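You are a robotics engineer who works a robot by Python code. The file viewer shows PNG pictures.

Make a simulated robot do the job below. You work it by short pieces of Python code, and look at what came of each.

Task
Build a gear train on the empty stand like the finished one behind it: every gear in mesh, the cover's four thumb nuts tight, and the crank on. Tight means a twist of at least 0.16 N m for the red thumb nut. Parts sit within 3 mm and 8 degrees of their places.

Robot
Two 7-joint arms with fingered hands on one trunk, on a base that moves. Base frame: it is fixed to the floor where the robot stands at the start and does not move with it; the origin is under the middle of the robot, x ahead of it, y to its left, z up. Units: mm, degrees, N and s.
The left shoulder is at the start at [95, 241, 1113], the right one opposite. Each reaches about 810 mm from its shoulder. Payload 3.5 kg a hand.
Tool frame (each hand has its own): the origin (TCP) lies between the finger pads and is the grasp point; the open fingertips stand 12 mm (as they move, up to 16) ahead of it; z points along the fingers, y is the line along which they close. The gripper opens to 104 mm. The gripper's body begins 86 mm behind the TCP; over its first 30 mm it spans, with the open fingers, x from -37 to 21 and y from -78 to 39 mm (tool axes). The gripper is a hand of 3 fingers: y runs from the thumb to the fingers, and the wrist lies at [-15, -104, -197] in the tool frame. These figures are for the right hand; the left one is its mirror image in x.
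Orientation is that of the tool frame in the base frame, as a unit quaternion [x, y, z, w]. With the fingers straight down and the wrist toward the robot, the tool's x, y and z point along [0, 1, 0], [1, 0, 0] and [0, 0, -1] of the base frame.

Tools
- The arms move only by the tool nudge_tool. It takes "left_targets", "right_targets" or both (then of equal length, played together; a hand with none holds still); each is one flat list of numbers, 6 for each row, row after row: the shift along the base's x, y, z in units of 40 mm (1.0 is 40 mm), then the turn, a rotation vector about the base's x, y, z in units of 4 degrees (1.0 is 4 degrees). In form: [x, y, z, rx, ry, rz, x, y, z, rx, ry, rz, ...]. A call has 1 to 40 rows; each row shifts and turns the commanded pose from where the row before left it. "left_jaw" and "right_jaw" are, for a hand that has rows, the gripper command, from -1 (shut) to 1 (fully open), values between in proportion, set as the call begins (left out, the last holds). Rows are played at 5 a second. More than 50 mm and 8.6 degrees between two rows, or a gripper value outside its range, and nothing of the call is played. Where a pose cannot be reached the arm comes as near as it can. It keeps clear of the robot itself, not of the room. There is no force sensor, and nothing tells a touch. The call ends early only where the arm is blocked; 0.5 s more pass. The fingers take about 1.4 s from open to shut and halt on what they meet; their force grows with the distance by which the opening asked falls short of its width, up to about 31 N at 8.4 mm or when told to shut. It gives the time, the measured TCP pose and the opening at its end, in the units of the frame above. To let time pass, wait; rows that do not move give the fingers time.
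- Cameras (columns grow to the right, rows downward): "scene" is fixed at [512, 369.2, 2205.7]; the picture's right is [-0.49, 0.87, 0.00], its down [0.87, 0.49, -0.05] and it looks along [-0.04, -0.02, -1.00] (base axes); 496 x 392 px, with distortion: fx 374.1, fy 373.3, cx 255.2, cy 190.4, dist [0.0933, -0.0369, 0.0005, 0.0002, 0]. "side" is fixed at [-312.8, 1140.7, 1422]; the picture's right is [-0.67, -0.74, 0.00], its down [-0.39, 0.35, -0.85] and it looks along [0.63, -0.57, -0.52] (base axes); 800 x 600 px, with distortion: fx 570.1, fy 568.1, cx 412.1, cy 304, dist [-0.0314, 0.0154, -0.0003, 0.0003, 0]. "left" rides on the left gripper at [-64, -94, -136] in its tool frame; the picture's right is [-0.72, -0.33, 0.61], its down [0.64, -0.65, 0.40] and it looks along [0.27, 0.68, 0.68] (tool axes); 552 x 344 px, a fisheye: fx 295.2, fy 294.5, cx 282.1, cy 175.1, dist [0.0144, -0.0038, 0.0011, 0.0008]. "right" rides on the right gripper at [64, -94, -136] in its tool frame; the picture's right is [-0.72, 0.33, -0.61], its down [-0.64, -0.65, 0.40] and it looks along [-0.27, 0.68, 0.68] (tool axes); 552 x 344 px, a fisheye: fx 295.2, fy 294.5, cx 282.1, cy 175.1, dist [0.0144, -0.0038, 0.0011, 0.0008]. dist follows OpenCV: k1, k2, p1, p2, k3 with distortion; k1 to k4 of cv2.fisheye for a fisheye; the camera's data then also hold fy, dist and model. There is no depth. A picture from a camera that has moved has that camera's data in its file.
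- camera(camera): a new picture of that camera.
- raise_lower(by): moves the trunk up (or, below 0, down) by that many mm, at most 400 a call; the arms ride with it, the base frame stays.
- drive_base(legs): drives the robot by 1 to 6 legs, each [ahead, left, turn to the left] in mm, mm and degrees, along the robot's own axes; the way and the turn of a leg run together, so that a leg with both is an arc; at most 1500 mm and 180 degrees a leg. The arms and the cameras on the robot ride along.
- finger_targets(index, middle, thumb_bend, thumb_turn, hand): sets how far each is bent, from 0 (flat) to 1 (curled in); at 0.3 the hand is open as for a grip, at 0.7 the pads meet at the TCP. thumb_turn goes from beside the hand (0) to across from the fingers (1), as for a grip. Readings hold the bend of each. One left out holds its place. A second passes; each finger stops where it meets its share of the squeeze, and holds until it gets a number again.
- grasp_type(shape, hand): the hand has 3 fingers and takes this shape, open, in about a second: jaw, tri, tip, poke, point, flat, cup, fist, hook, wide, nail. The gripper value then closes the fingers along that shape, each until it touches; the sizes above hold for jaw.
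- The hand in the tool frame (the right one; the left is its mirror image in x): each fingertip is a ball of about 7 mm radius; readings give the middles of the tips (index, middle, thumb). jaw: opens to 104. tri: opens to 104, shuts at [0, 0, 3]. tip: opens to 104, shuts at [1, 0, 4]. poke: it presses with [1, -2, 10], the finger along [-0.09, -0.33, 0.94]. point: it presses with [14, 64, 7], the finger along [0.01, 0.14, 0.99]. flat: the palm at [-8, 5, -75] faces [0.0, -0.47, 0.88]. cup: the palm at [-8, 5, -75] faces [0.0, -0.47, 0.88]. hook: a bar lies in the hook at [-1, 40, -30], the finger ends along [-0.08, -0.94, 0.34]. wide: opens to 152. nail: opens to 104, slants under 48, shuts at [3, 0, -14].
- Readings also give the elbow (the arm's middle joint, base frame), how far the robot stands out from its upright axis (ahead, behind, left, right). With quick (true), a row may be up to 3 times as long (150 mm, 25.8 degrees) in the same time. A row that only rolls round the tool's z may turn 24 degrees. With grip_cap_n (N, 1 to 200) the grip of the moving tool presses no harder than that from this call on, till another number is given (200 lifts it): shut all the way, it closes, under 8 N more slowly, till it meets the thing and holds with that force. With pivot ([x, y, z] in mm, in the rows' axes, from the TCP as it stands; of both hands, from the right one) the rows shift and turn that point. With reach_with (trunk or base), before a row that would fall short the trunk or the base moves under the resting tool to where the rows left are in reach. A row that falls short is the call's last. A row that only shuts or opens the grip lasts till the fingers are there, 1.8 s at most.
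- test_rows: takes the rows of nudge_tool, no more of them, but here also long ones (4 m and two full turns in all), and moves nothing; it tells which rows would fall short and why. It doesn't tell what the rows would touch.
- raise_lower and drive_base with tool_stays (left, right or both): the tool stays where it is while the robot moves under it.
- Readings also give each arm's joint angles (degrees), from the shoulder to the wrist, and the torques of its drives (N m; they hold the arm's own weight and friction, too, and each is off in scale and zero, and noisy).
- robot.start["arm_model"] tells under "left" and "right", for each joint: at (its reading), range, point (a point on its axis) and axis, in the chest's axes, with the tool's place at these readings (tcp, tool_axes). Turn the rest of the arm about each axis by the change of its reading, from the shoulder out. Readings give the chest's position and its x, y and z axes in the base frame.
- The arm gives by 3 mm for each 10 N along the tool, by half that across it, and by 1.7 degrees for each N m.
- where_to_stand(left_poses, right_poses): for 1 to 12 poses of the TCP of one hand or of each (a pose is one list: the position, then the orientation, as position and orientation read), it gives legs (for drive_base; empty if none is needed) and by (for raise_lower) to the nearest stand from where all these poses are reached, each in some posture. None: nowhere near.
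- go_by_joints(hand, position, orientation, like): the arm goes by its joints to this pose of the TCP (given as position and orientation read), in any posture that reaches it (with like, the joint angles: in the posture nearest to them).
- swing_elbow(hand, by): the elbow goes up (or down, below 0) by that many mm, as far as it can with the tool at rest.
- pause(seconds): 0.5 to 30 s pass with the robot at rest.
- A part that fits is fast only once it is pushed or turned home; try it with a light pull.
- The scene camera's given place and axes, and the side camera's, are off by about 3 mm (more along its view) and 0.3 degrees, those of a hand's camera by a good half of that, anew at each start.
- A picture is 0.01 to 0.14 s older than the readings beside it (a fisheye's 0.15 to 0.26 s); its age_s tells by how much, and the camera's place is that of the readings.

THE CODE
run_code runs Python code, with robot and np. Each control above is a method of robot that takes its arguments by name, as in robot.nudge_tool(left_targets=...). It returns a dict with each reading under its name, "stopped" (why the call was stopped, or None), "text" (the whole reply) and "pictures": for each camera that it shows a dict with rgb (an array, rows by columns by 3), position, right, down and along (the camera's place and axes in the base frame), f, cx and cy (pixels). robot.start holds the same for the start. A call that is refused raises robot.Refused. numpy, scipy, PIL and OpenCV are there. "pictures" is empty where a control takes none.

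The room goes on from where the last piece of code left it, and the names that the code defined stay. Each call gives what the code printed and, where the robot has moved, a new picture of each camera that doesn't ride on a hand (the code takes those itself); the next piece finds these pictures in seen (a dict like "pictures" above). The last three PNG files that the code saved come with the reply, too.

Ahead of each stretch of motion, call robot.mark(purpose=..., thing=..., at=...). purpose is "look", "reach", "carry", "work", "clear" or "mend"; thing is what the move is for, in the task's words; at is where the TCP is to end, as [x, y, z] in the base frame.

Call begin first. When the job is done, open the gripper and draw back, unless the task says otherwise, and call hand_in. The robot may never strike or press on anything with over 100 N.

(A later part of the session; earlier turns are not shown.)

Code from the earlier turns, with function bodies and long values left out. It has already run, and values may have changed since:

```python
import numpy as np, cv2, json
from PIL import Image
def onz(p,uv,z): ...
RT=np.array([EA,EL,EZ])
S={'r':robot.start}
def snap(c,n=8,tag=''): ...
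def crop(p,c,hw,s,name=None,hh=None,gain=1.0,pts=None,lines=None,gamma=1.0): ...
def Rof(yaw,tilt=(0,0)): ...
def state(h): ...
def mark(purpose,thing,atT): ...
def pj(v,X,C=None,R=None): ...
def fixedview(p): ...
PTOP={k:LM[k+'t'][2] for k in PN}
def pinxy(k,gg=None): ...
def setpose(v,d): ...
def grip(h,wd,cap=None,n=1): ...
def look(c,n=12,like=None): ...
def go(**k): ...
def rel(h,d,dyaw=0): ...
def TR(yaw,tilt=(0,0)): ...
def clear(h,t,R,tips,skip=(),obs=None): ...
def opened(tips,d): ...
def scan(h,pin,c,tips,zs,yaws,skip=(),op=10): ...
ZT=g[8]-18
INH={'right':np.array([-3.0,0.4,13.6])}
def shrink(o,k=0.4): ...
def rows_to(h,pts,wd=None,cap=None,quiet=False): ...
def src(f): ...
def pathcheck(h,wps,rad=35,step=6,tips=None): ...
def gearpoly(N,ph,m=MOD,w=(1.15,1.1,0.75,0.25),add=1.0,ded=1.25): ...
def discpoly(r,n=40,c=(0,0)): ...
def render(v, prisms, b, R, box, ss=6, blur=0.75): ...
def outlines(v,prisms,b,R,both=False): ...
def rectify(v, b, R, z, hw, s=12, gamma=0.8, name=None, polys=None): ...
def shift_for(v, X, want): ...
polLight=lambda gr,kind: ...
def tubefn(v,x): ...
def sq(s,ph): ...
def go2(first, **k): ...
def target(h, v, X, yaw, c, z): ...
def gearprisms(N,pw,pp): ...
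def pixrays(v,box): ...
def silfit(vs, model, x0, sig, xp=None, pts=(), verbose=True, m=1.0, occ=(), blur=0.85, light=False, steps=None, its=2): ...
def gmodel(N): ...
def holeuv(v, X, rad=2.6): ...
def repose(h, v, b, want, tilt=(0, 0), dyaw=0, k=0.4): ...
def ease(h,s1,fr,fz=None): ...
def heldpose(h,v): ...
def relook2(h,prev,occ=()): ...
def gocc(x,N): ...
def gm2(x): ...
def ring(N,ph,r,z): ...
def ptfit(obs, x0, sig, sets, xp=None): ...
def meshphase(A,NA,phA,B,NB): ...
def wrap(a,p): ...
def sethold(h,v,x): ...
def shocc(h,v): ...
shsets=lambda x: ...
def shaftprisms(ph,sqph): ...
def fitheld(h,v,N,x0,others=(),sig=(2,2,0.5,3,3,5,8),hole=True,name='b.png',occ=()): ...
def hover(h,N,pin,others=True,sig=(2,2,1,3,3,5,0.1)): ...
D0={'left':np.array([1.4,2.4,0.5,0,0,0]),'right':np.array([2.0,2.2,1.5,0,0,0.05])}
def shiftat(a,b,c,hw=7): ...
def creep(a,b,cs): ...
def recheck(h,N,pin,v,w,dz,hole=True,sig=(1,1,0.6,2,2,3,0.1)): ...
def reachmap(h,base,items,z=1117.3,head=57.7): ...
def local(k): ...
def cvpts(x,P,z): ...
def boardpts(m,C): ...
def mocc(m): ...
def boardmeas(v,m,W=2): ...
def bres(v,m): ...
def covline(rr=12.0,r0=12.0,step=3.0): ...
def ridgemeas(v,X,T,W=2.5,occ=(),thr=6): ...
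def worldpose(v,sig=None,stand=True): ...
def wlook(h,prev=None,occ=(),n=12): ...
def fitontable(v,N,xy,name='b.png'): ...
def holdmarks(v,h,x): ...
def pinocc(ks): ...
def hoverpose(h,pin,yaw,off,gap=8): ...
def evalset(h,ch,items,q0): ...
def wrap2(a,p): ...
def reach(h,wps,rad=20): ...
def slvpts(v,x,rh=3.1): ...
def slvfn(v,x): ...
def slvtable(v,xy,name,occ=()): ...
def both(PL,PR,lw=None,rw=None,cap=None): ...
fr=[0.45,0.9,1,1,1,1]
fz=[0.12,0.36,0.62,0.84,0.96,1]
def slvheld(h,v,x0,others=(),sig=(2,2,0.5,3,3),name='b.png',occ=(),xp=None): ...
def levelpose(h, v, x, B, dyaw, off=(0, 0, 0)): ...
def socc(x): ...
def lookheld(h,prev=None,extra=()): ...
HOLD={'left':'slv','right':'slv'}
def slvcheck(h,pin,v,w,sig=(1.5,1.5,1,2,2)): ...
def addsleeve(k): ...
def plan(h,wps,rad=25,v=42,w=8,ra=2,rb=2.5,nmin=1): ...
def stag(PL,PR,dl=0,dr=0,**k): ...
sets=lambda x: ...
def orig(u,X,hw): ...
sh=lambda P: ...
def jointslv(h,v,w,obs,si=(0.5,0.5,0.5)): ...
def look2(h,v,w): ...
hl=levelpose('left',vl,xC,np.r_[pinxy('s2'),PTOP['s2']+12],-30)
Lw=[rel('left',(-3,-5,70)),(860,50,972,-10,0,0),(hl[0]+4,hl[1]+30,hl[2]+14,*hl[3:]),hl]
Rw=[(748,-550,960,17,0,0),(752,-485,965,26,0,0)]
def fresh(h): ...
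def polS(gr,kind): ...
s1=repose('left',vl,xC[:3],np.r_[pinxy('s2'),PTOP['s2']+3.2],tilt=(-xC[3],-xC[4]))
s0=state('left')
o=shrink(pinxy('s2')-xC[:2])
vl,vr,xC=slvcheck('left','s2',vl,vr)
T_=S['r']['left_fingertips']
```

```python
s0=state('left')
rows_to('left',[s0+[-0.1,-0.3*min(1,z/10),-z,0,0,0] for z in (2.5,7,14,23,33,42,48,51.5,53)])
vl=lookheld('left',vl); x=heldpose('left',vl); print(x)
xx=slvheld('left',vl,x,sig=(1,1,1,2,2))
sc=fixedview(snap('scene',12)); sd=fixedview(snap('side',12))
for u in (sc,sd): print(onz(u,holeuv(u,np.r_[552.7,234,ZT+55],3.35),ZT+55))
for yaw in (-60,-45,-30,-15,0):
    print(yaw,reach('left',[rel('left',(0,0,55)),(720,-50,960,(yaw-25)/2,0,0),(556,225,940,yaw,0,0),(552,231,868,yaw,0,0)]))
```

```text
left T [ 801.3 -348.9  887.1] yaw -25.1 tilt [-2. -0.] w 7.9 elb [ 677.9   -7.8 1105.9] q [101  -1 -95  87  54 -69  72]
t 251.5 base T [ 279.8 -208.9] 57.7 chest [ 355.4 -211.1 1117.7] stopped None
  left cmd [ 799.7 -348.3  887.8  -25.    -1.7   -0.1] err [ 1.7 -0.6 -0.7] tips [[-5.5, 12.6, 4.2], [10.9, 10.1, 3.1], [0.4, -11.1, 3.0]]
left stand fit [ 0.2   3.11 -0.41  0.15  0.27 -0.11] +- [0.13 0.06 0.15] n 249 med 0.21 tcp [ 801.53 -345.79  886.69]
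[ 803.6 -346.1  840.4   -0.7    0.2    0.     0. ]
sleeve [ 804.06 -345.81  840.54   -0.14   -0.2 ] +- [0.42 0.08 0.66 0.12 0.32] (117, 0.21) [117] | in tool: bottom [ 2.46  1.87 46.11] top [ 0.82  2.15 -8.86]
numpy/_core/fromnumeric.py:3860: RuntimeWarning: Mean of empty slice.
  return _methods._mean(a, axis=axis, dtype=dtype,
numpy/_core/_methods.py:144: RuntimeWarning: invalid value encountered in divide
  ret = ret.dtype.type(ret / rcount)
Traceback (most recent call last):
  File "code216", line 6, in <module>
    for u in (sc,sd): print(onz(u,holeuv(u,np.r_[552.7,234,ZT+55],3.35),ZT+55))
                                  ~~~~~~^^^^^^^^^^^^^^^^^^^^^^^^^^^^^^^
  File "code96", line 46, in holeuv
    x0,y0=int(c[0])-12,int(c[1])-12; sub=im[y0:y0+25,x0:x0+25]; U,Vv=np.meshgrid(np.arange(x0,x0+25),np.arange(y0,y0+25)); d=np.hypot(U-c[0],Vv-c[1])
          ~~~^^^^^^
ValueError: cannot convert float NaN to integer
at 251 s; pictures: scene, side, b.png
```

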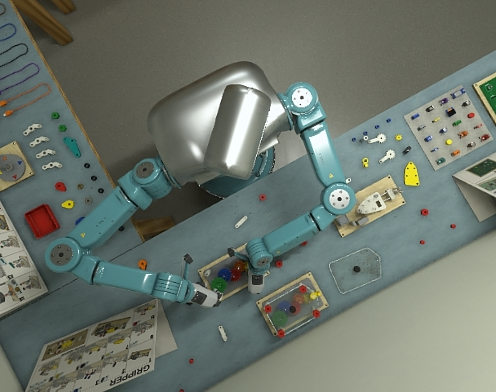

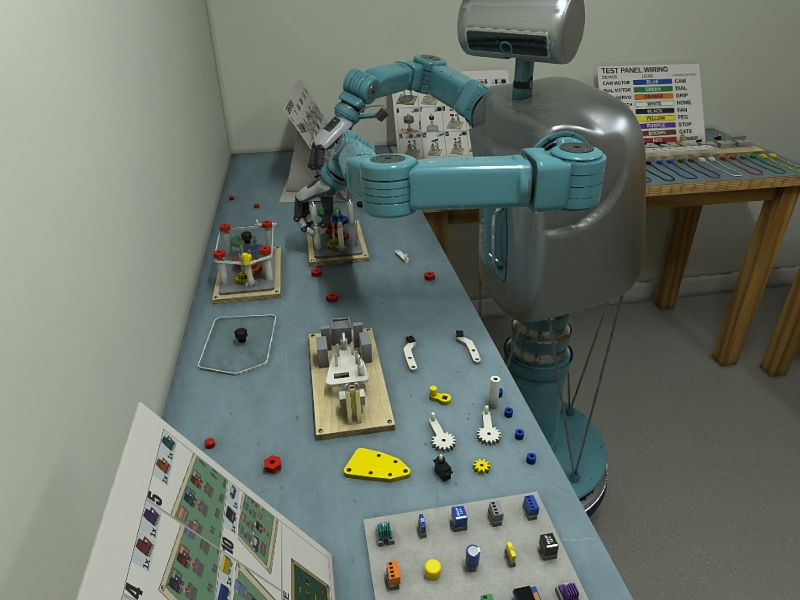

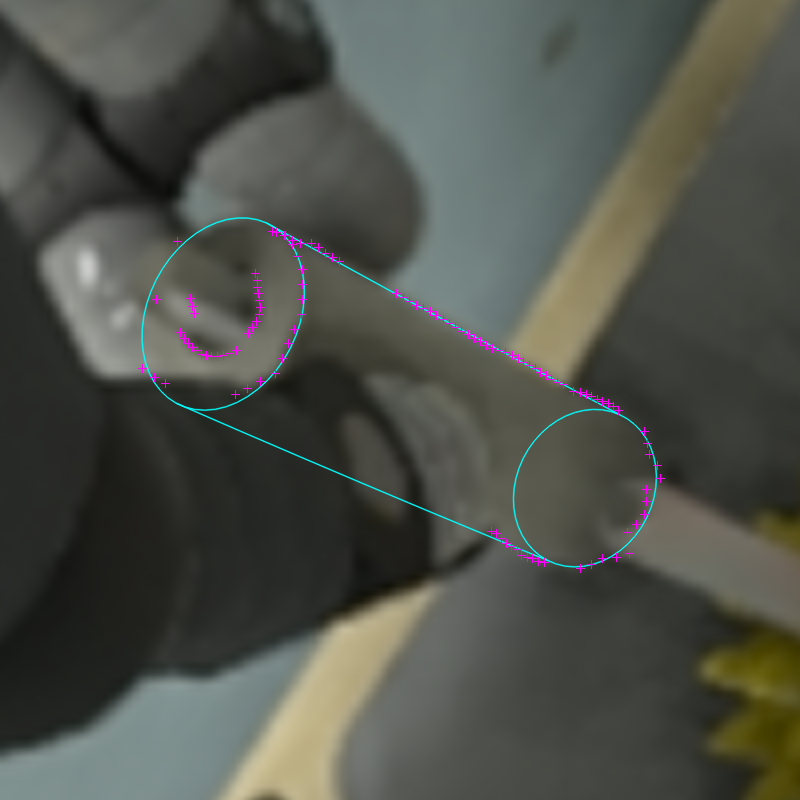

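```python
mark('clear','white sleeve',rel('left',(0,0,55)))
grip('left',28); HOLD['left']=None; addsleeve('s2')
print(onz(sd,holeuv(sd,np.r_[552.7,234,ZT+55],3.35),ZT+55))
crop(sd['p'],pj(sd,[580,220,840])[0],60,8,'a.png')
for yaw in (-60,-45,-30,-15,0):
    print(yaw,reach('left',[rel('left',(0,0,55)),(720,-50,960,(yaw-25)/2,0,0),(556,225,940,yaw,0,0),(552,231,868,yaw,0,0)]))
```

```text
left T [ 801.3 -348.9  887.2] yaw -25.1 tilt [-2. -0.] w 25.6 elb [ 677.9   -7.8 1105.9] q [101  -1 -95  87  54 -69  72]
t 252.8 base T [ 279.8 -208.9] 57.7 chest [ 355.4 -211.1 1117.7] stopped None
tips [[-6.0, 20.6, 3.4], [11.7, 21.2, 4.3], [1.0, -20.8, 3.3]] bend [0.59, 0.6, 0.61, 1.0]
[553.1 234.7 874.7]
a.png origin (414, 332) scale 8
-60 ok
-45 ok
-30 left hand would fall short: row 12, 13, 14, 15, 16, 17, 18 (row 12: joint 4 at its end (1 is at the shoulder); short by 42.0 mm and 0.0 degrees; another posture
-15 left hand would fall short: row 11, 12, 13, 14, 15, 16, 17, 18 (row 11: joint 4 at its end (1 is at the shoulder); short by 22.0 mm and 1.0 degrees; another pos
0 left hand would fall short: row 11, 12, 13, 14, 15, 16, 17, 18, 19 (row 11: joint 4 at its end (1 is at the shoulder); short by 35.0 mm and 1.0 degrees; another
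at 253 s; pictures: scene, side, a.png
```

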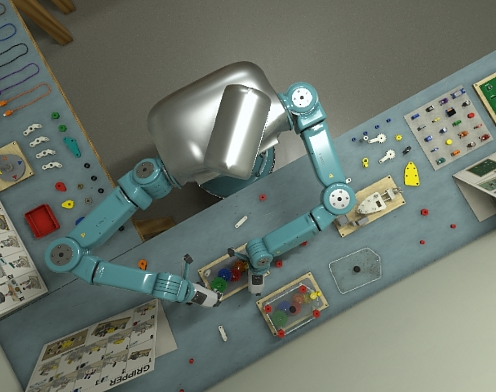

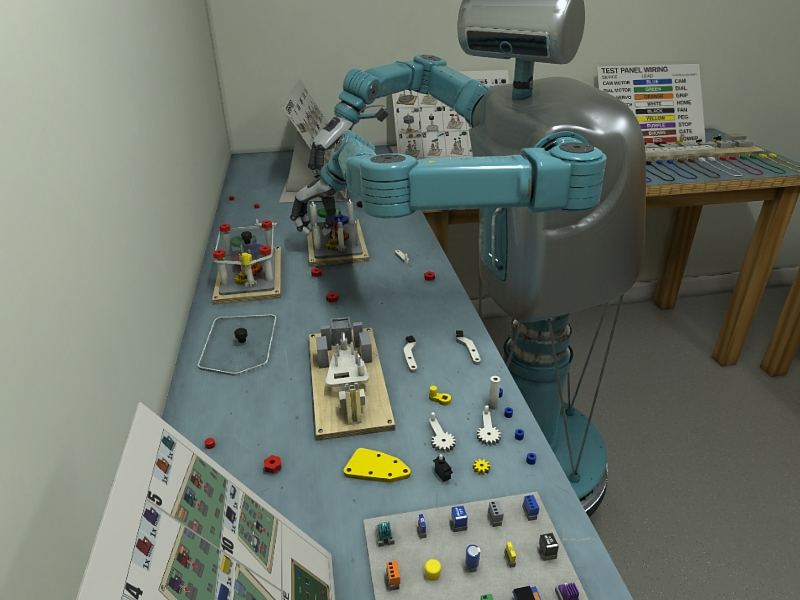

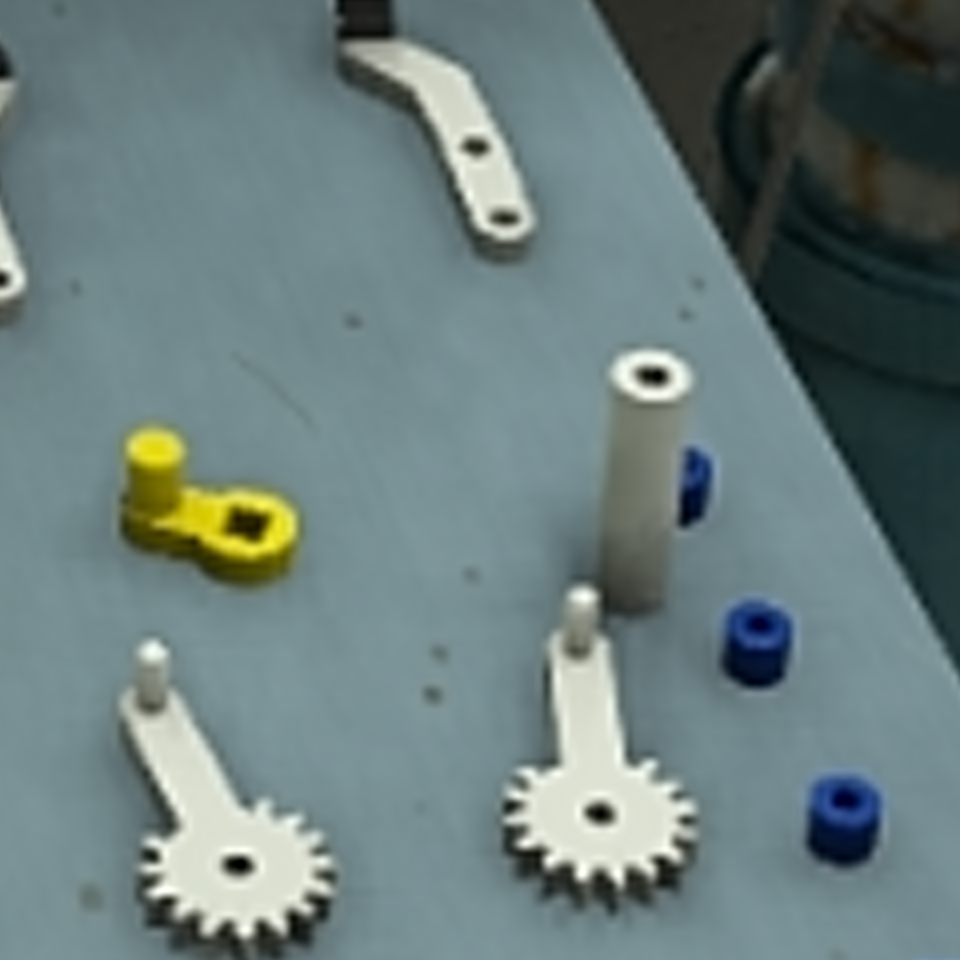

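```python
SBxy=np.array([553.0,234.4]); yawB=-60
e=SBxy-(TR(yawB)@[1.3,1,0])[:2]-[1.5,3.0]
Lw=[rel('left',(0,0,55)),(765,-50,955,-50,0,0),(680,160,948,-60,0,0),(e[0]+3,e[1]-1,938,yawB,0,0),(e[0],e[1],905,yawB,0,0)]
pathcheck('left',Lw,rad=22,step=6)
mark('reach','white sleeve',(*SBxy,868))
go(L=Lw,rad=22,ra=3)
vl=look('left'); setpose(vl,D0['left']); xB=slvtable(vl,SBxy,'b.png'); VB=vl
Image.fromarray(vl['p']['rgb']).save('a.png')
```

```text
left [ 800. -348.  888.  -25.   -2.   -0.] q [101  -2 -95  87  54 -69  72] e 0.0 elbow [ 676.   -8. 1106.] (4.8, 's2')
left [ 791. -270.  946.  -32.   -1.   -0.] q [106  15 -89 103  62 -70  63] e 0.0 elbow [ 673.   79. 1136.] (63.1, 's2')
left [ 776. -145.  951.  -42.   -1.   -0.] q [106  41 -88 118  72 -63  41] e 0.0 elbow [ 622.  204. 1133.] (158.1, 'shaft')
left [753. -22. 954. -51.   0.   0.] q [105  65 -86 123  90 -58   8] e 0.0 elbow [ 530.  290. 1124.] (268.8, 'shaft')
left [706.  95. 950. -57.   0.   0.] q [103  87 -84 122 108 -62 -24] e 0.0 elbow [ 420.  329. 1117.] (380.2, 'shaft')
left [630. 188. 944. -60.   0.   0.] q [103 107 -85 121 120 -70 -49] e 0.0 elbow [ 315.  326. 1114.] (479.9, 'shaft')
left [550. 232. 905. -60.   0.   0.] q [104 124 -93 123 122 -72 -67] e 0.0 elbow [ 233.  297. 1107.] (536.6, 'shaft')
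worst (9.8, 's2', array([ 800., -348.,  909.,  -25.,   -2.,   -0.]))
left T [549.6 230.8 903.3] yaw -60.1 tilt [-0.   0.4] w 26.8 elb [ 232.4  297.2 1110. ] q [104 123 -94 122 122 -72 -67]
t 257.4 base T [ 279.8 -208.9] 57.7 chest [ 355.9 -213.2 1118.4] stopped None
  left cmd [549.9 231.6 905.  -60.    0.    0. ] err [-0.3 -0.8 -1.7] tips [[-6.0, 20.6, 3.4], [11.7, 21.2, 4.3], [1.0, -20.8, 3.3]]
  > left joints allow a turn about the tool's z of: [100.0, -50.0]
hole [553.  234.6 874.7]
[553.1 234.6 819.8  -0.   -0. ] (155, 0.13) in tool: top [ 2.6 -0.1 29. ]
b.png origin (269, 196) scale 8
at 257 s; pictures: scene, side, b.png, a.png
```

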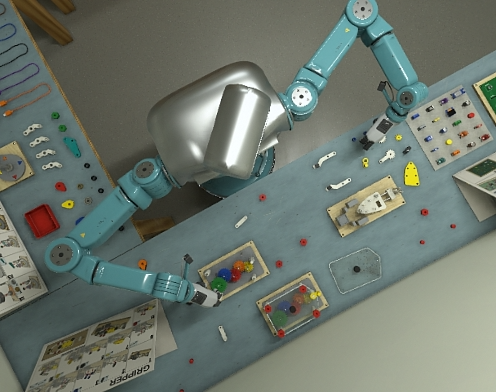

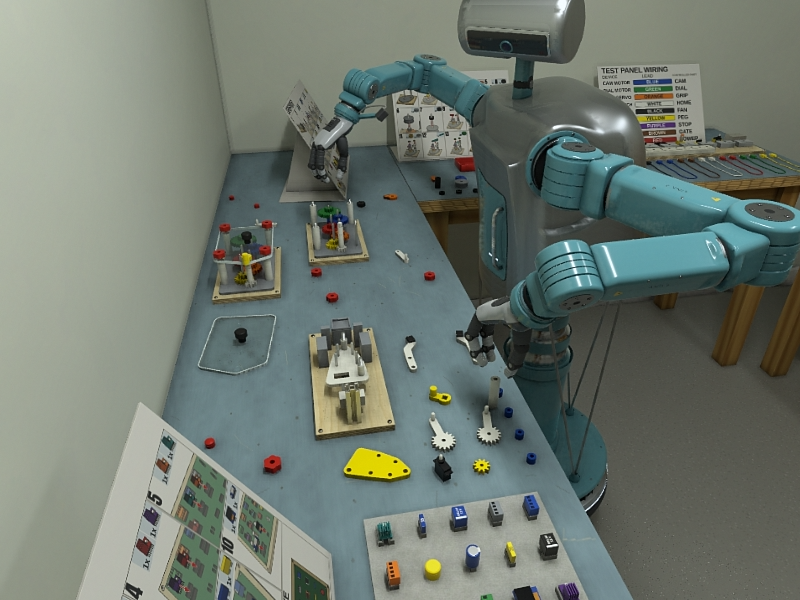

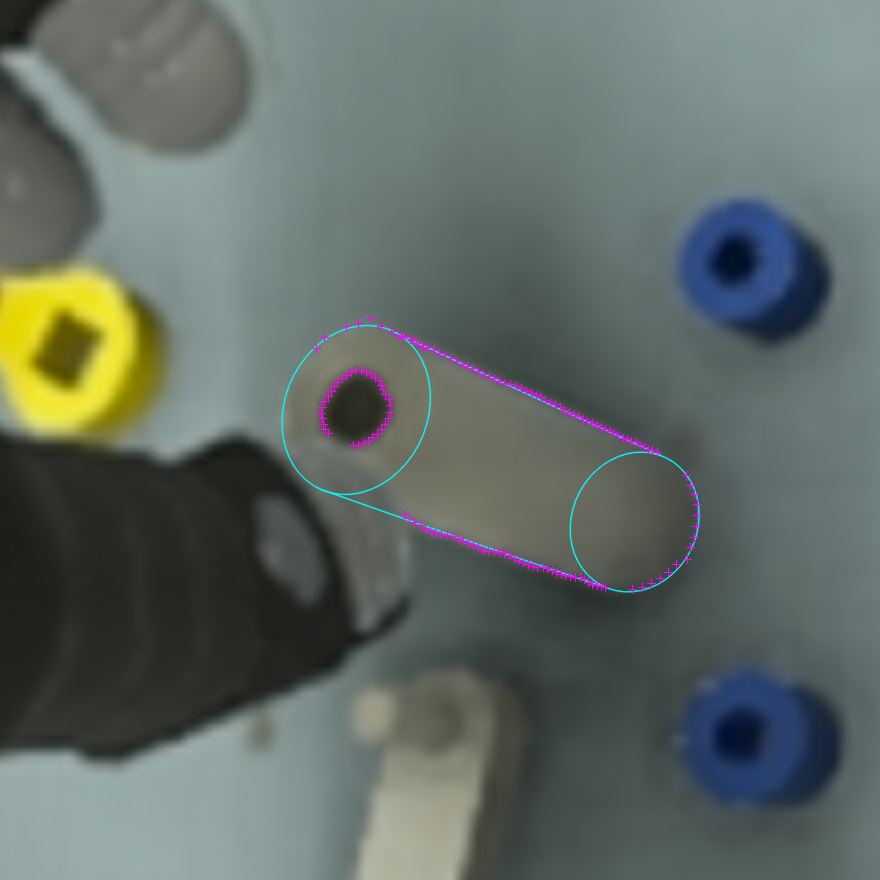

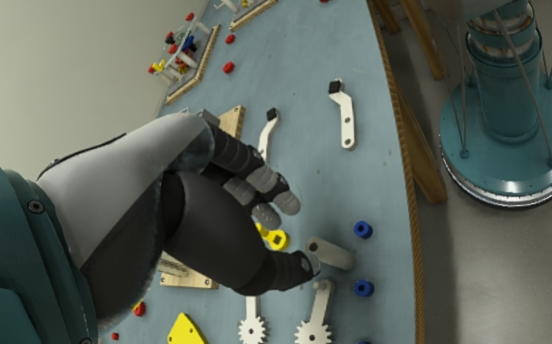

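```python
sl=np.array(target('left',vl,xB,-60,(1.3,1.0),xB[2]+55-6)); print(state('left'),sl)
rows_to('left',ease('left',sl,fr,fz))
vl=look('left'); setpose(vl,D0['left']); xB=slvtable(vl,xB[:2],'b.png'); VB2=vl
```

```text
[549.9 231.6 905.  -60.    0.    0. ] [550.3 233.2 870.  -60.    0.    0. ]
left T [550.6 232.8 868.3] yaw -60.0 tilt [-0.   0.4] w 26.8 elb [ 236.9  294.7 1105.9] q [ 103  123 -100  121  120  -67  -71]
t 258.8 base T [ 279.8 -208.9] 57.7 chest [ 356.  -213.3 1118.4] stopped None
  left cmd [550.3 233.2 870.  -60.    0.    0. ] err [ 0.3 -0.4 -1.7] tips [[-6.0, 20.6, 3.4], [11.7, 21.2, 4.3], [1.0, -20.8, 3.3]]
hole [554.5 234.6 874.7]
[555.4 234.1 818.4  -0.    0. ] (157, 0.14) in tool: top [ 2.3  2.7 -4.6]
b.png origin (241, 182) scale 8
at 259 s; pictures: scene, side, b.png
```

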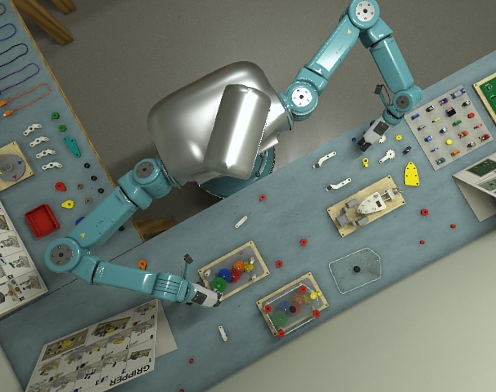

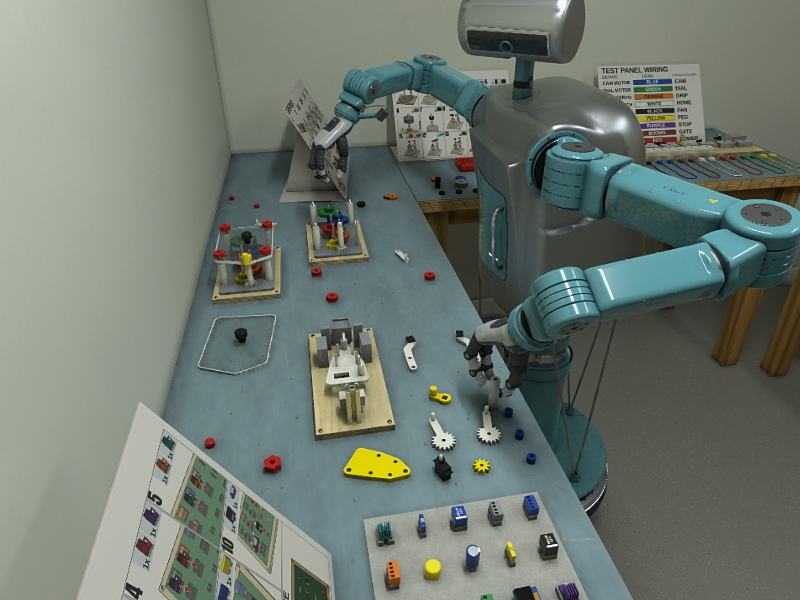

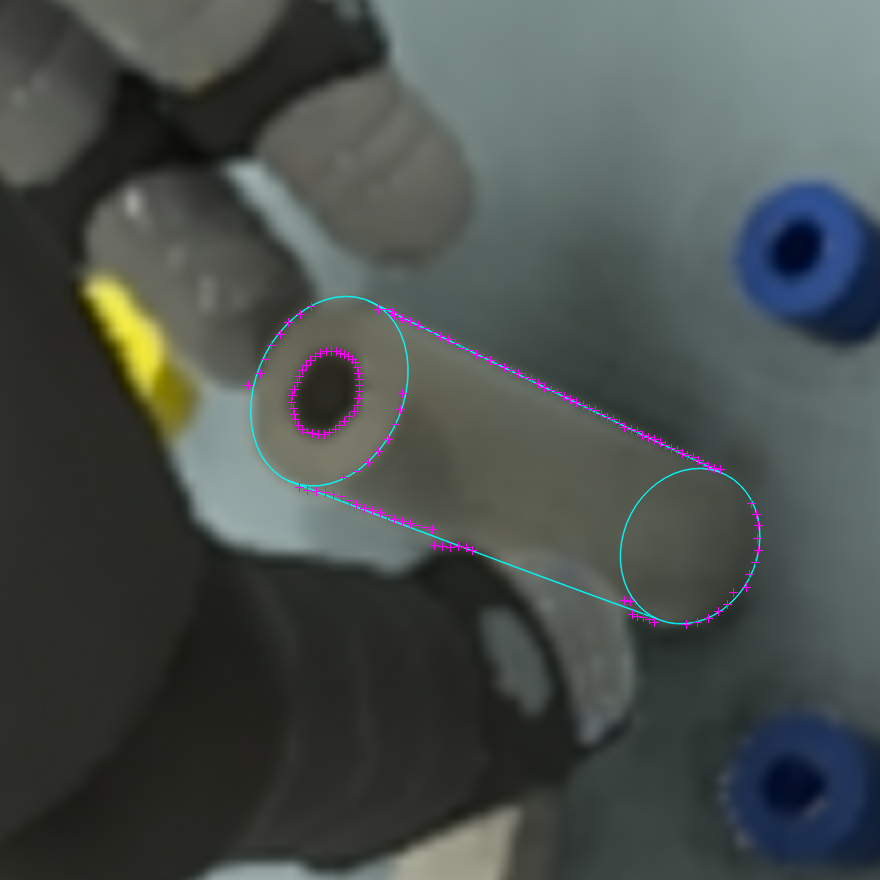

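```python
r=grip('left',-10,cap=5,n=2)
vl=look('left'); setpose(vl,D0['left']); xB=slvheld('left',vl,xB); HOLD['left']='slv'
scan('left','s1',(1.5,1.8),r['left_fingertips'],(895,886),(-80,-70,-60,-45),op=21)
```

```text
left T [550.7 232.7 868.1] yaw -60.0 tilt [-0.   0.4] w 7.1 elb [ 236.9  294.7 1105.9] q [ 103  123 -100  121  120  -67  -71]
t 260.4 base T [ 279.8 -208.9] 57.7 chest [ 356.  -213.3 1118.4] stopped None
tips [[-5.9, 9.9, 3.9], [11.3, 11.0, 3.7], [0.4, -12.2, 3.0]] bend [0.67, 0.66, 0.67, 1.0]
sleeve [555.44 234.81 818.7    0.08   1.4 ] +- [0.26 0.15 0.43 0.15 0.22] (126, 0.14) [126] | in tool: bottom [ 3.06  2.03 49.88] top [ 3.87  2.63 -5.11]
left s1 yaw -80 [(9.7, 'p2'), (8.1, 'p2')]
left s1 yaw -70 [(4.8, 'p2'), (2.3, 'p2')]
left s1 yaw -60 [(2.1, 'p2'), (-1.4, 'p2')]
left s1 yaw -45 [(4.8, 'p2'), (2.0, 'p2')]
at 260 s; pictures: scene, side, b.png
```

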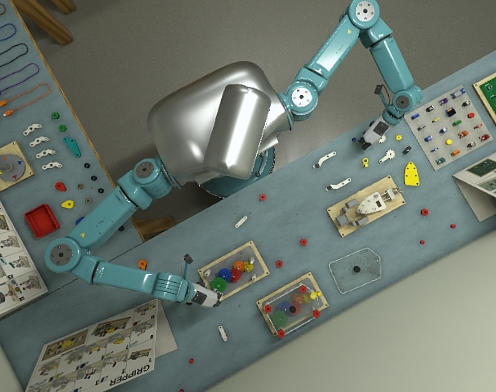

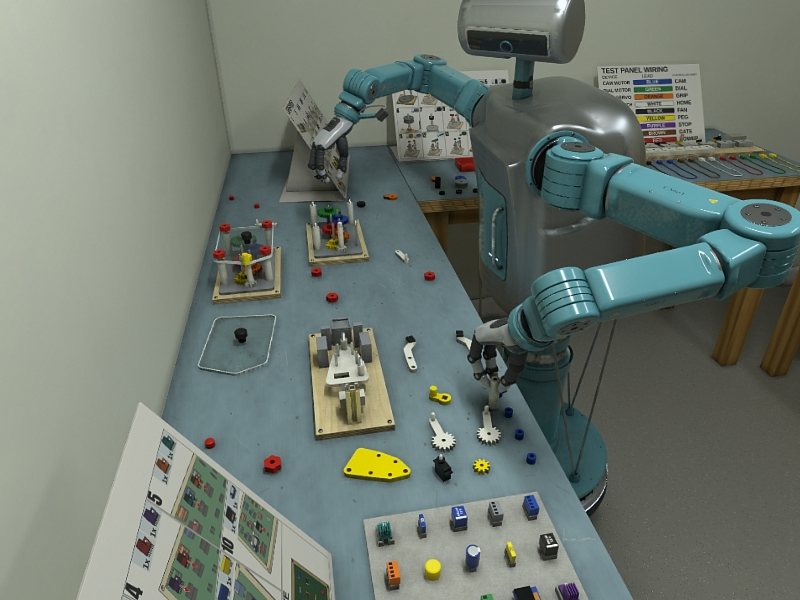

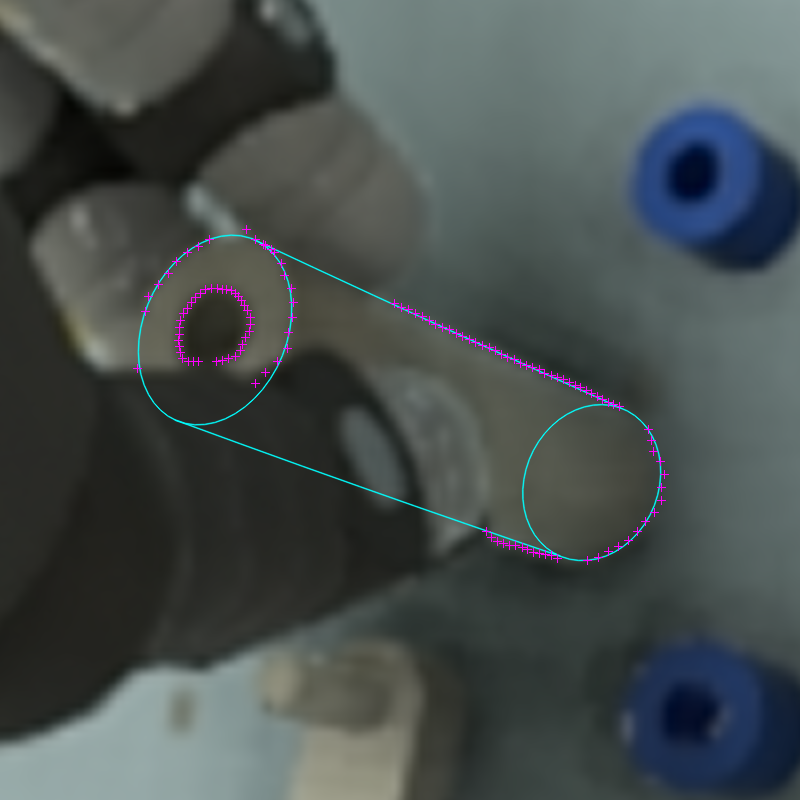

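```python
INH['left']=np.array([2.4,1.2,48.3])
hl=np.r_[np.r_[pinxy('s1'),PTOP['s1']+12]-TR(-82)@INH['left']-[2,2.2,-1.5],-82,0,0]; print(hl)
Lw=[rel('left',(4,-2,72)),(690,140,972,-63,0,0),(735,-60,978,-70,0,0),(hl[0]-4,hl[1]+35,hl[2]+12,*hl[3:]),hl]
mark('carry','white sleeve',np.r_[pinxy('s1'),887])
go(L=Lw,rad=25,v=40,ra=3.5,rb=3)
vl,vr,xB=slvcheck('left','s1',None,vr,sig=(2,2,1,3,3))
```

```text
[ 707.9 -349.   964.7  -82.     0.     0. ]
left T [ 707.3 -348.8  962.3] yaw -82.1 tilt [-0.1  0. ] w 7.7 elb [ 675.3   35.2 1147.3] q [108   7 -88  96  91 -56   9]
t 265.3 base T [ 279.8 -208.9] 57.7 chest [ 355.2 -212.1 1115.3] stopped None
  left cmd [ 707.9 -349.   964.7  -82.     0.     0. ] err [-0.5  0.2 -2.4] tips [[-7.2, 8.8, 3.6], [11.0, 11.8, 3.0], [0.1, -11.8, 3.1]]
  > left joints allow a turn about the tool's z of: [80.0, -110.0]
left stand fit [ 1.91  1.94 -1.17  0.1   0.01 -0.1 ] +- [0.35 0.27 0.56] n 231 med 0.12 tcp [ 709.25 -346.86  961.13]
by hand pose [0.7 0.1] [912.8   0.5   1. ]
right stand fit [ 2.22  1.82 -0.85  0.15  0.04  0.08] +- [0.24 0.27 0.29] n 310 med 0.12 tcp [ 754.71 -483.36  963.25]
sleeve [ 713.57 -346.97  913.14    1.04   -0.7 ] +- [0.07 0.07 0.11 0.13 0.11] (179, 0.23) [125, 54] | in tool: bottom [ 4.31  0.7  47.99] top [ 3.46  1.6  -7.  ]
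pin-part [-1.2 -0.7] gap 10.2
at 265 s; pictures: scene, side, b.png, a.png
```

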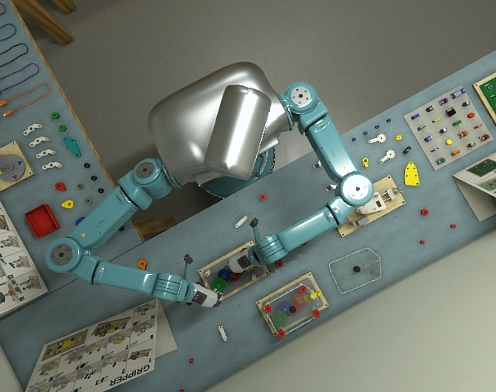

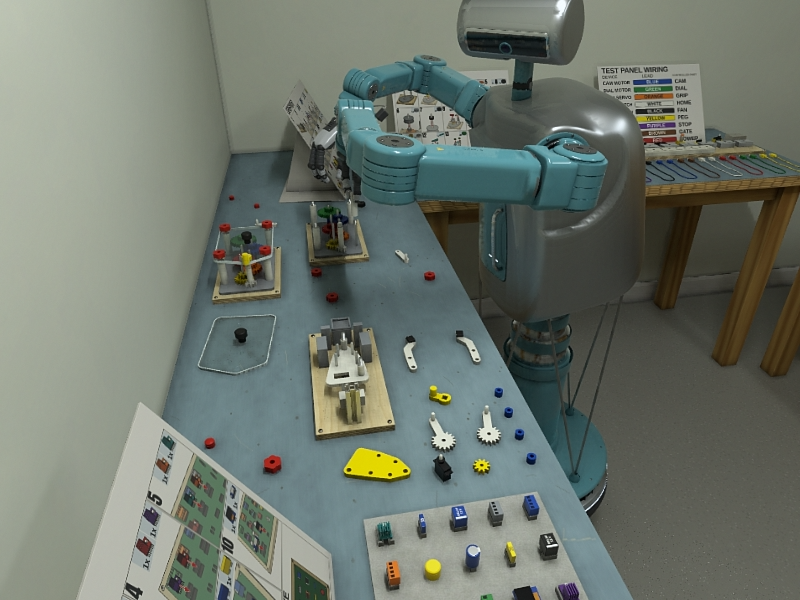

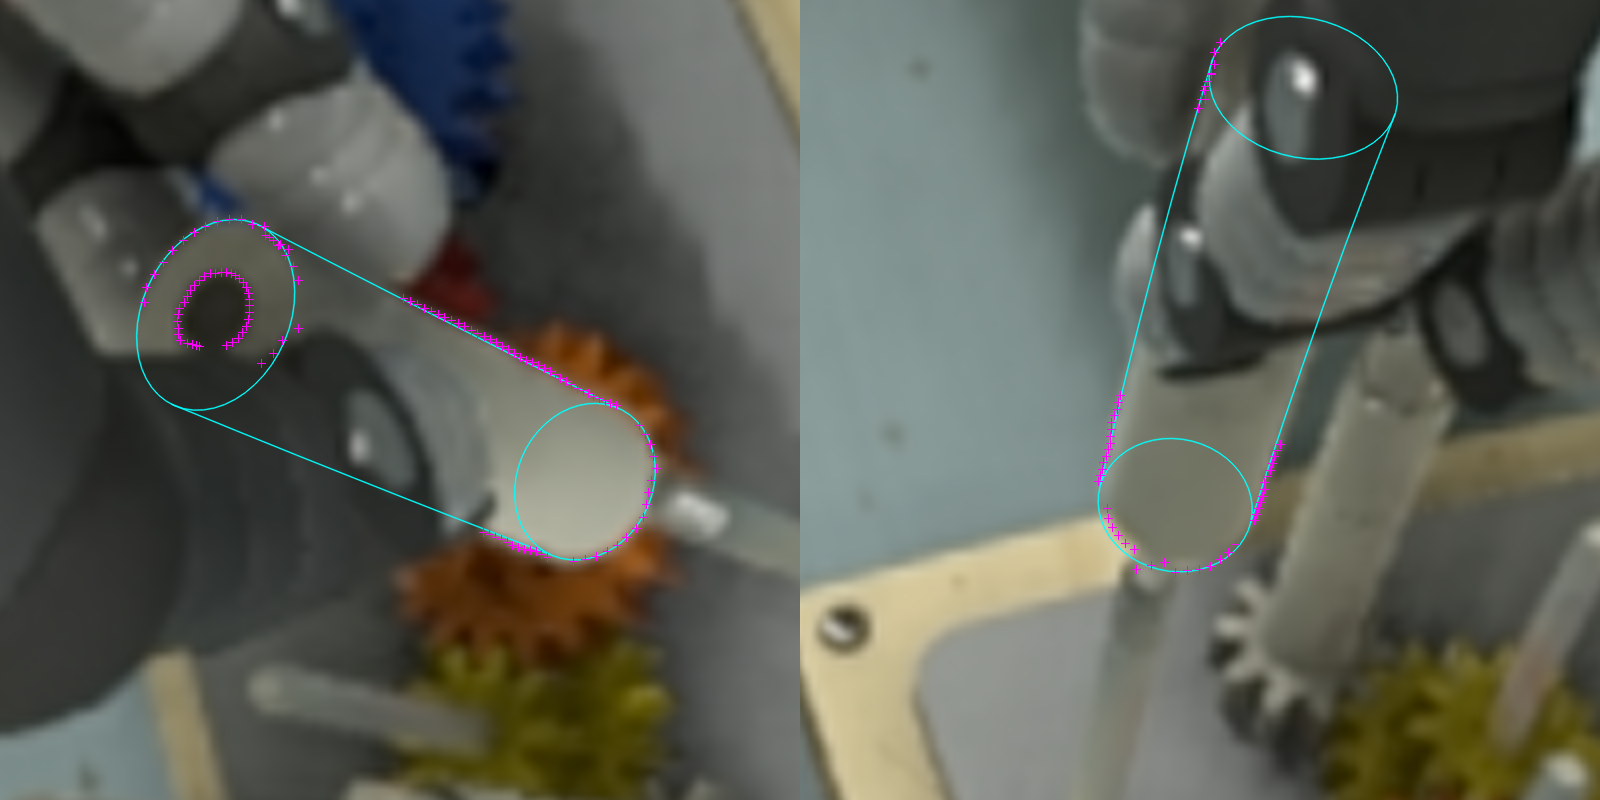

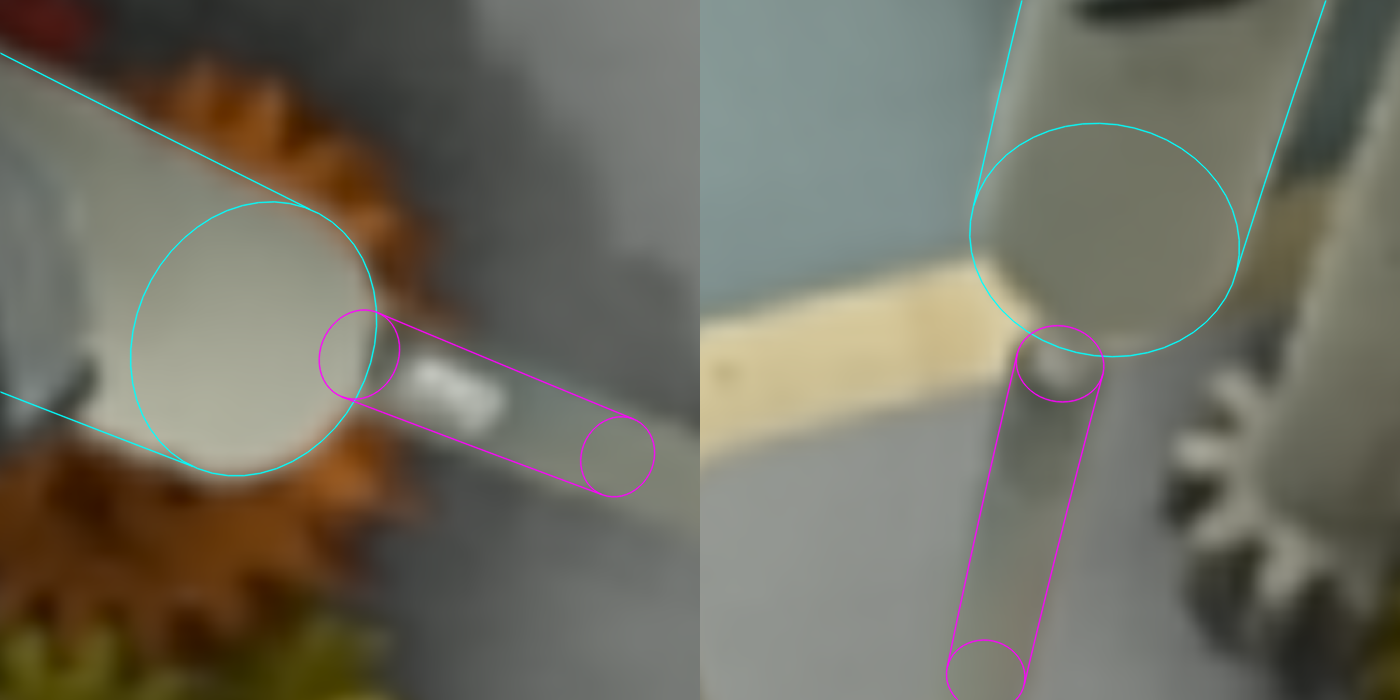

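```python
s1=repose('left',vl,xB[:3],np.r_[pinxy('s1'),PTOP['s1']+3.2],tilt=(-xB[3],-xB[4])); print(s1)
rows_to('left',ease('left',s1,[0.5,0.9,1,1],[0.3,0.7,0.92,1]))
vl,vr,xB=slvcheck('left','s1',vl,vr)
```

```text
[ 707.6 -348.6  957.8  -82.    -1.     0.7]
left T [ 708.2 -349.2  956.1] yaw -82.1 tilt [-1.1  0.5] w 7.7 elb [ 678.3   34.5 1138.6] q [107   7 -88  96  91 -54   9]
t 266.3 base T [ 279.8 -208.9] 57.7 chest [ 355.3 -212.3 1115.3] stopped None
  left cmd [ 707.6 -348.6  957.8  -82.    -1.     0.7] err [ 0.6 -0.6 -1.7] tips [[-6.5, 8.9, 3.7], [11.0, 11.8, 3.0], [0.1, -11.8, 3.1]]
left stand fit [ 1.8   2.6   0.23  0.06  0.   -0.05] +- [0.33 0.25 0.57] n 227 med 0.13 tcp [ 709.99 -346.62  956.33]
by hand pose [-1.5 -0. ] [908.3  -0.   -0.2]
right stand fit [ 2.07  2.16 -0.58  0.08 -0.04  0.08] +- [0.24 0.28 0.29] n 304 med 0.11 tcp [ 754.67 -483.19  963.42]
sleeve [ 714.04 -347.74  908.29   -0.15   -0.35] +- [0.08 0.09 0.11 0.14 0.11] (177, 0.26) [123, 54] | in tool: bottom [ 4.43  0.83 48.02] top [ 3.46  1.6  -6.97]
pin-part [-1.6  0.1] gap 5.4
at 266 s; pictures: scene, side, b.png, a.png
```

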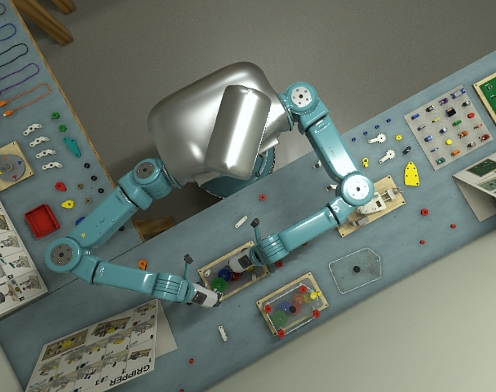

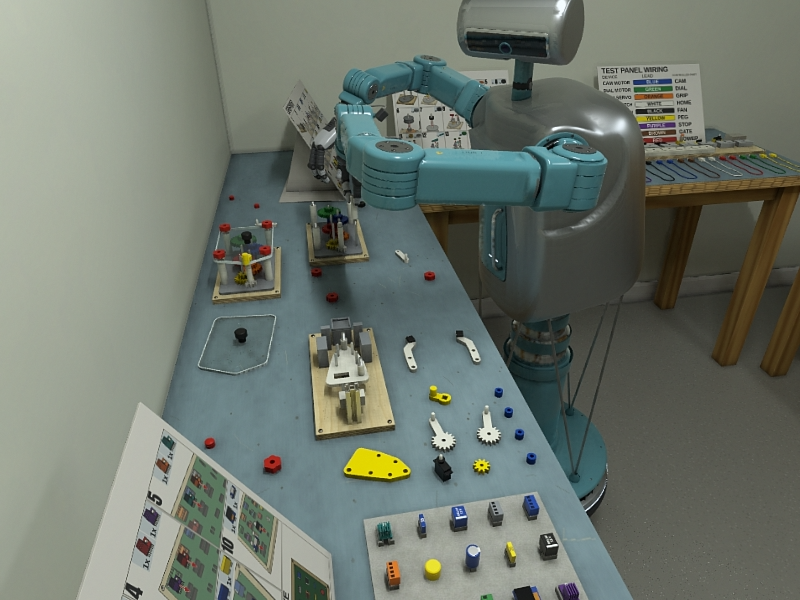

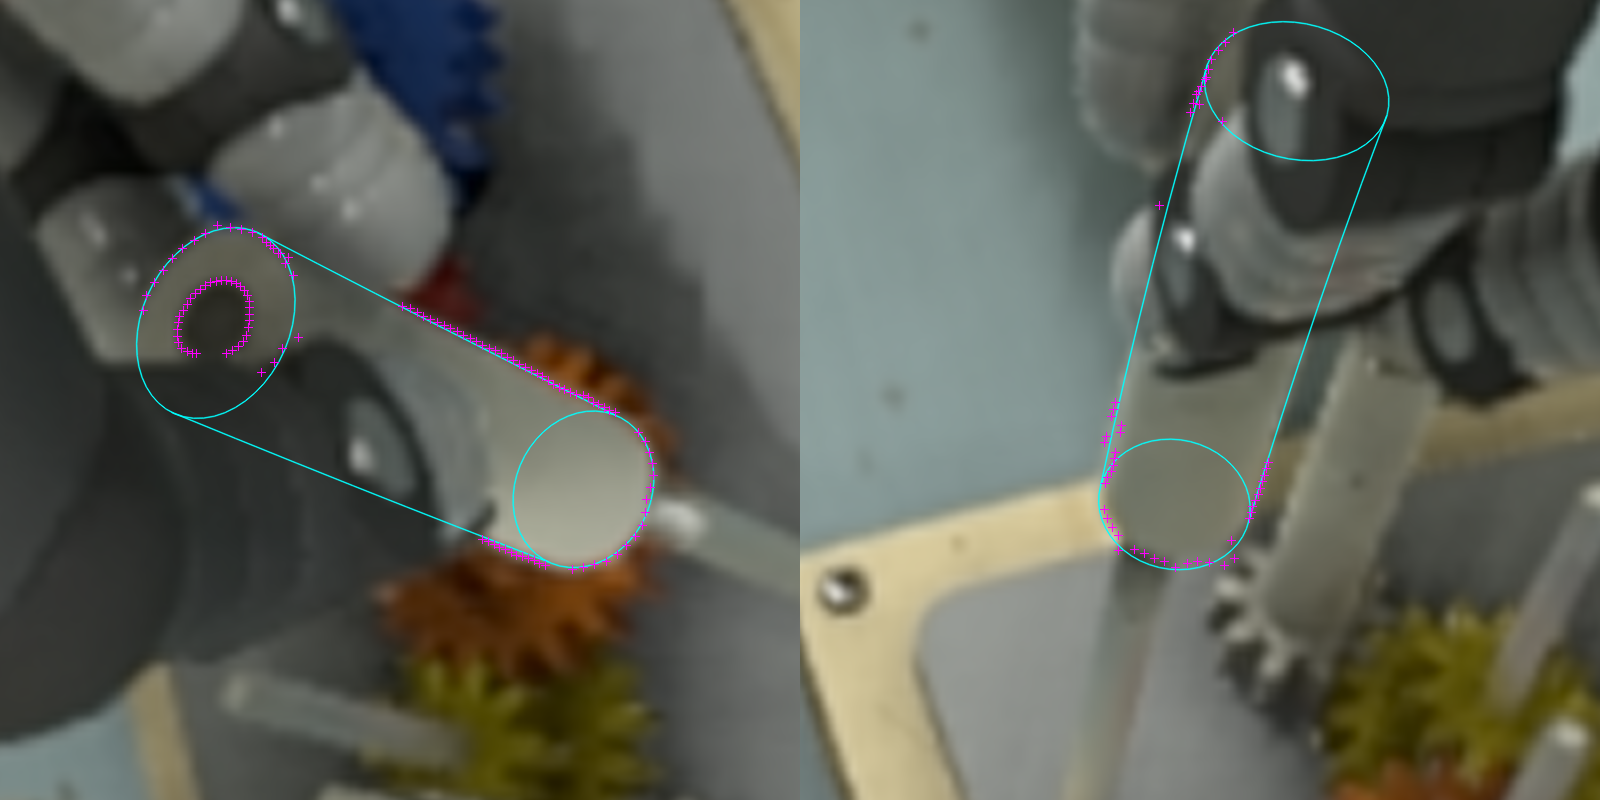

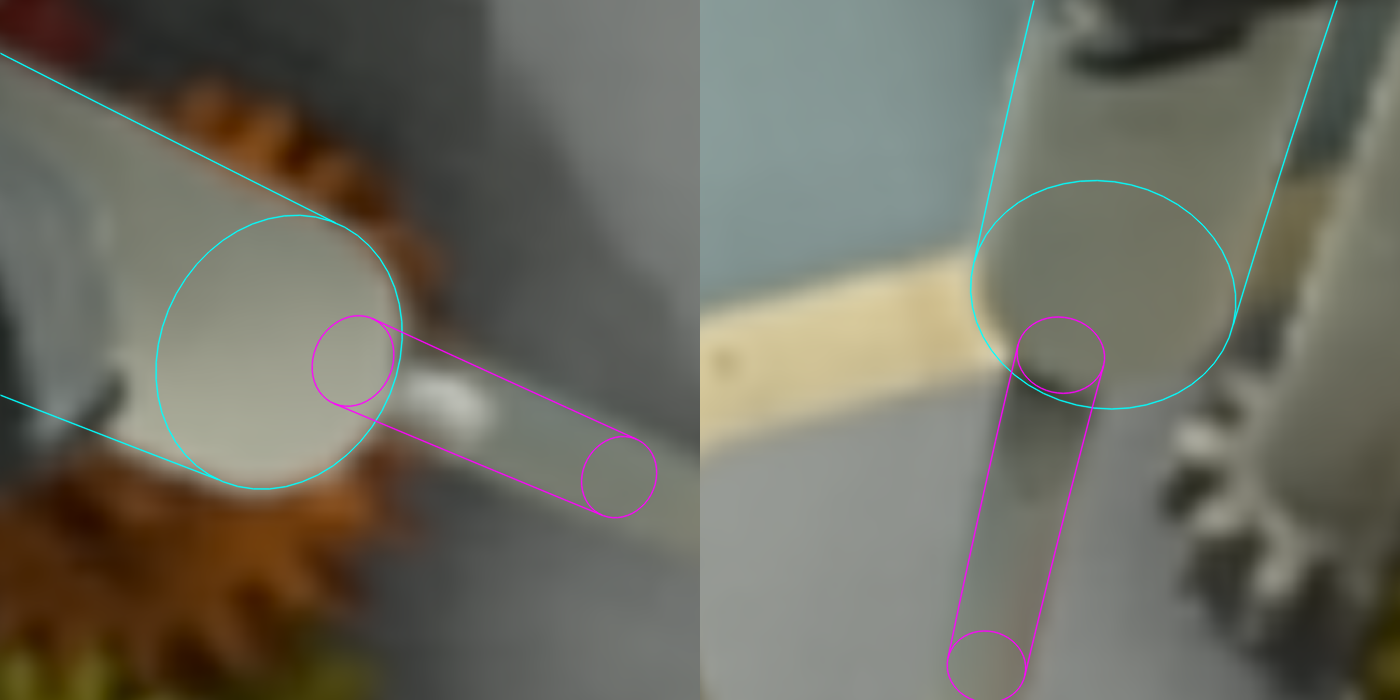

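```python
s0=state('left'); o=shrink(pinxy('s1')-xB[:2],0.3)
rows_to('left',[s0+[o[0]*f,o[1]*f,-z,0,0,0] for f,z in ((0.7,1),(1,2.1),(1,2.6))])
vl,vr,xB=slvcheck('left','s1',vl,vr)
```

```text
left T [ 707.1 -348.2  952.9] yaw -82.1 tilt [-1.1  0.5] w 7.7 elb [ 679.3   39.6 1136.9] q [107   7 -88  97  90 -54   9]
t 267.2 base T [ 279.8 -208.9] 57.7 chest [ 355.3 -212.1 1115.3] stopped None
  left cmd [ 706.3 -348.5  955.2  -82.    -1.     0.7] err [ 0.8  0.3 -2.3] tips [[-6.5, 8.2, 4.0], [11.0, 11.8, 3.0], [0.1, -11.8, 3.1]]
left stand fit [ 1.45  1.5   0.22  0.05  0.02 -0.06] +- [0.31 0.24 0.57] n 226 med 0.12 tcp [ 708.55 -346.74  953.12]
by hand pose [-0.2  0.2] [905.1  -0.2  -0.3]
right stand fit [ 2.02  2.05 -0.5   0.14  0.    0.07] +- [0.24 0.28 0.29] n 303 med 0.11 tcp [ 754.57 -483.21  963.5 ]
sleeve [ 712.63 -347.95  905.06   -0.23   -0.39] +- [0.07 0.09 0.1  0.13 0.1 ] (176, 0.24) [119, 57] | in tool: bottom [ 4.46  0.9  48.03] top [ 3.45  1.6  -6.95]
pin-part [-0.2  0.3] gap 2.1
at 267 s; pictures: scene, side, b.png, a.png
```

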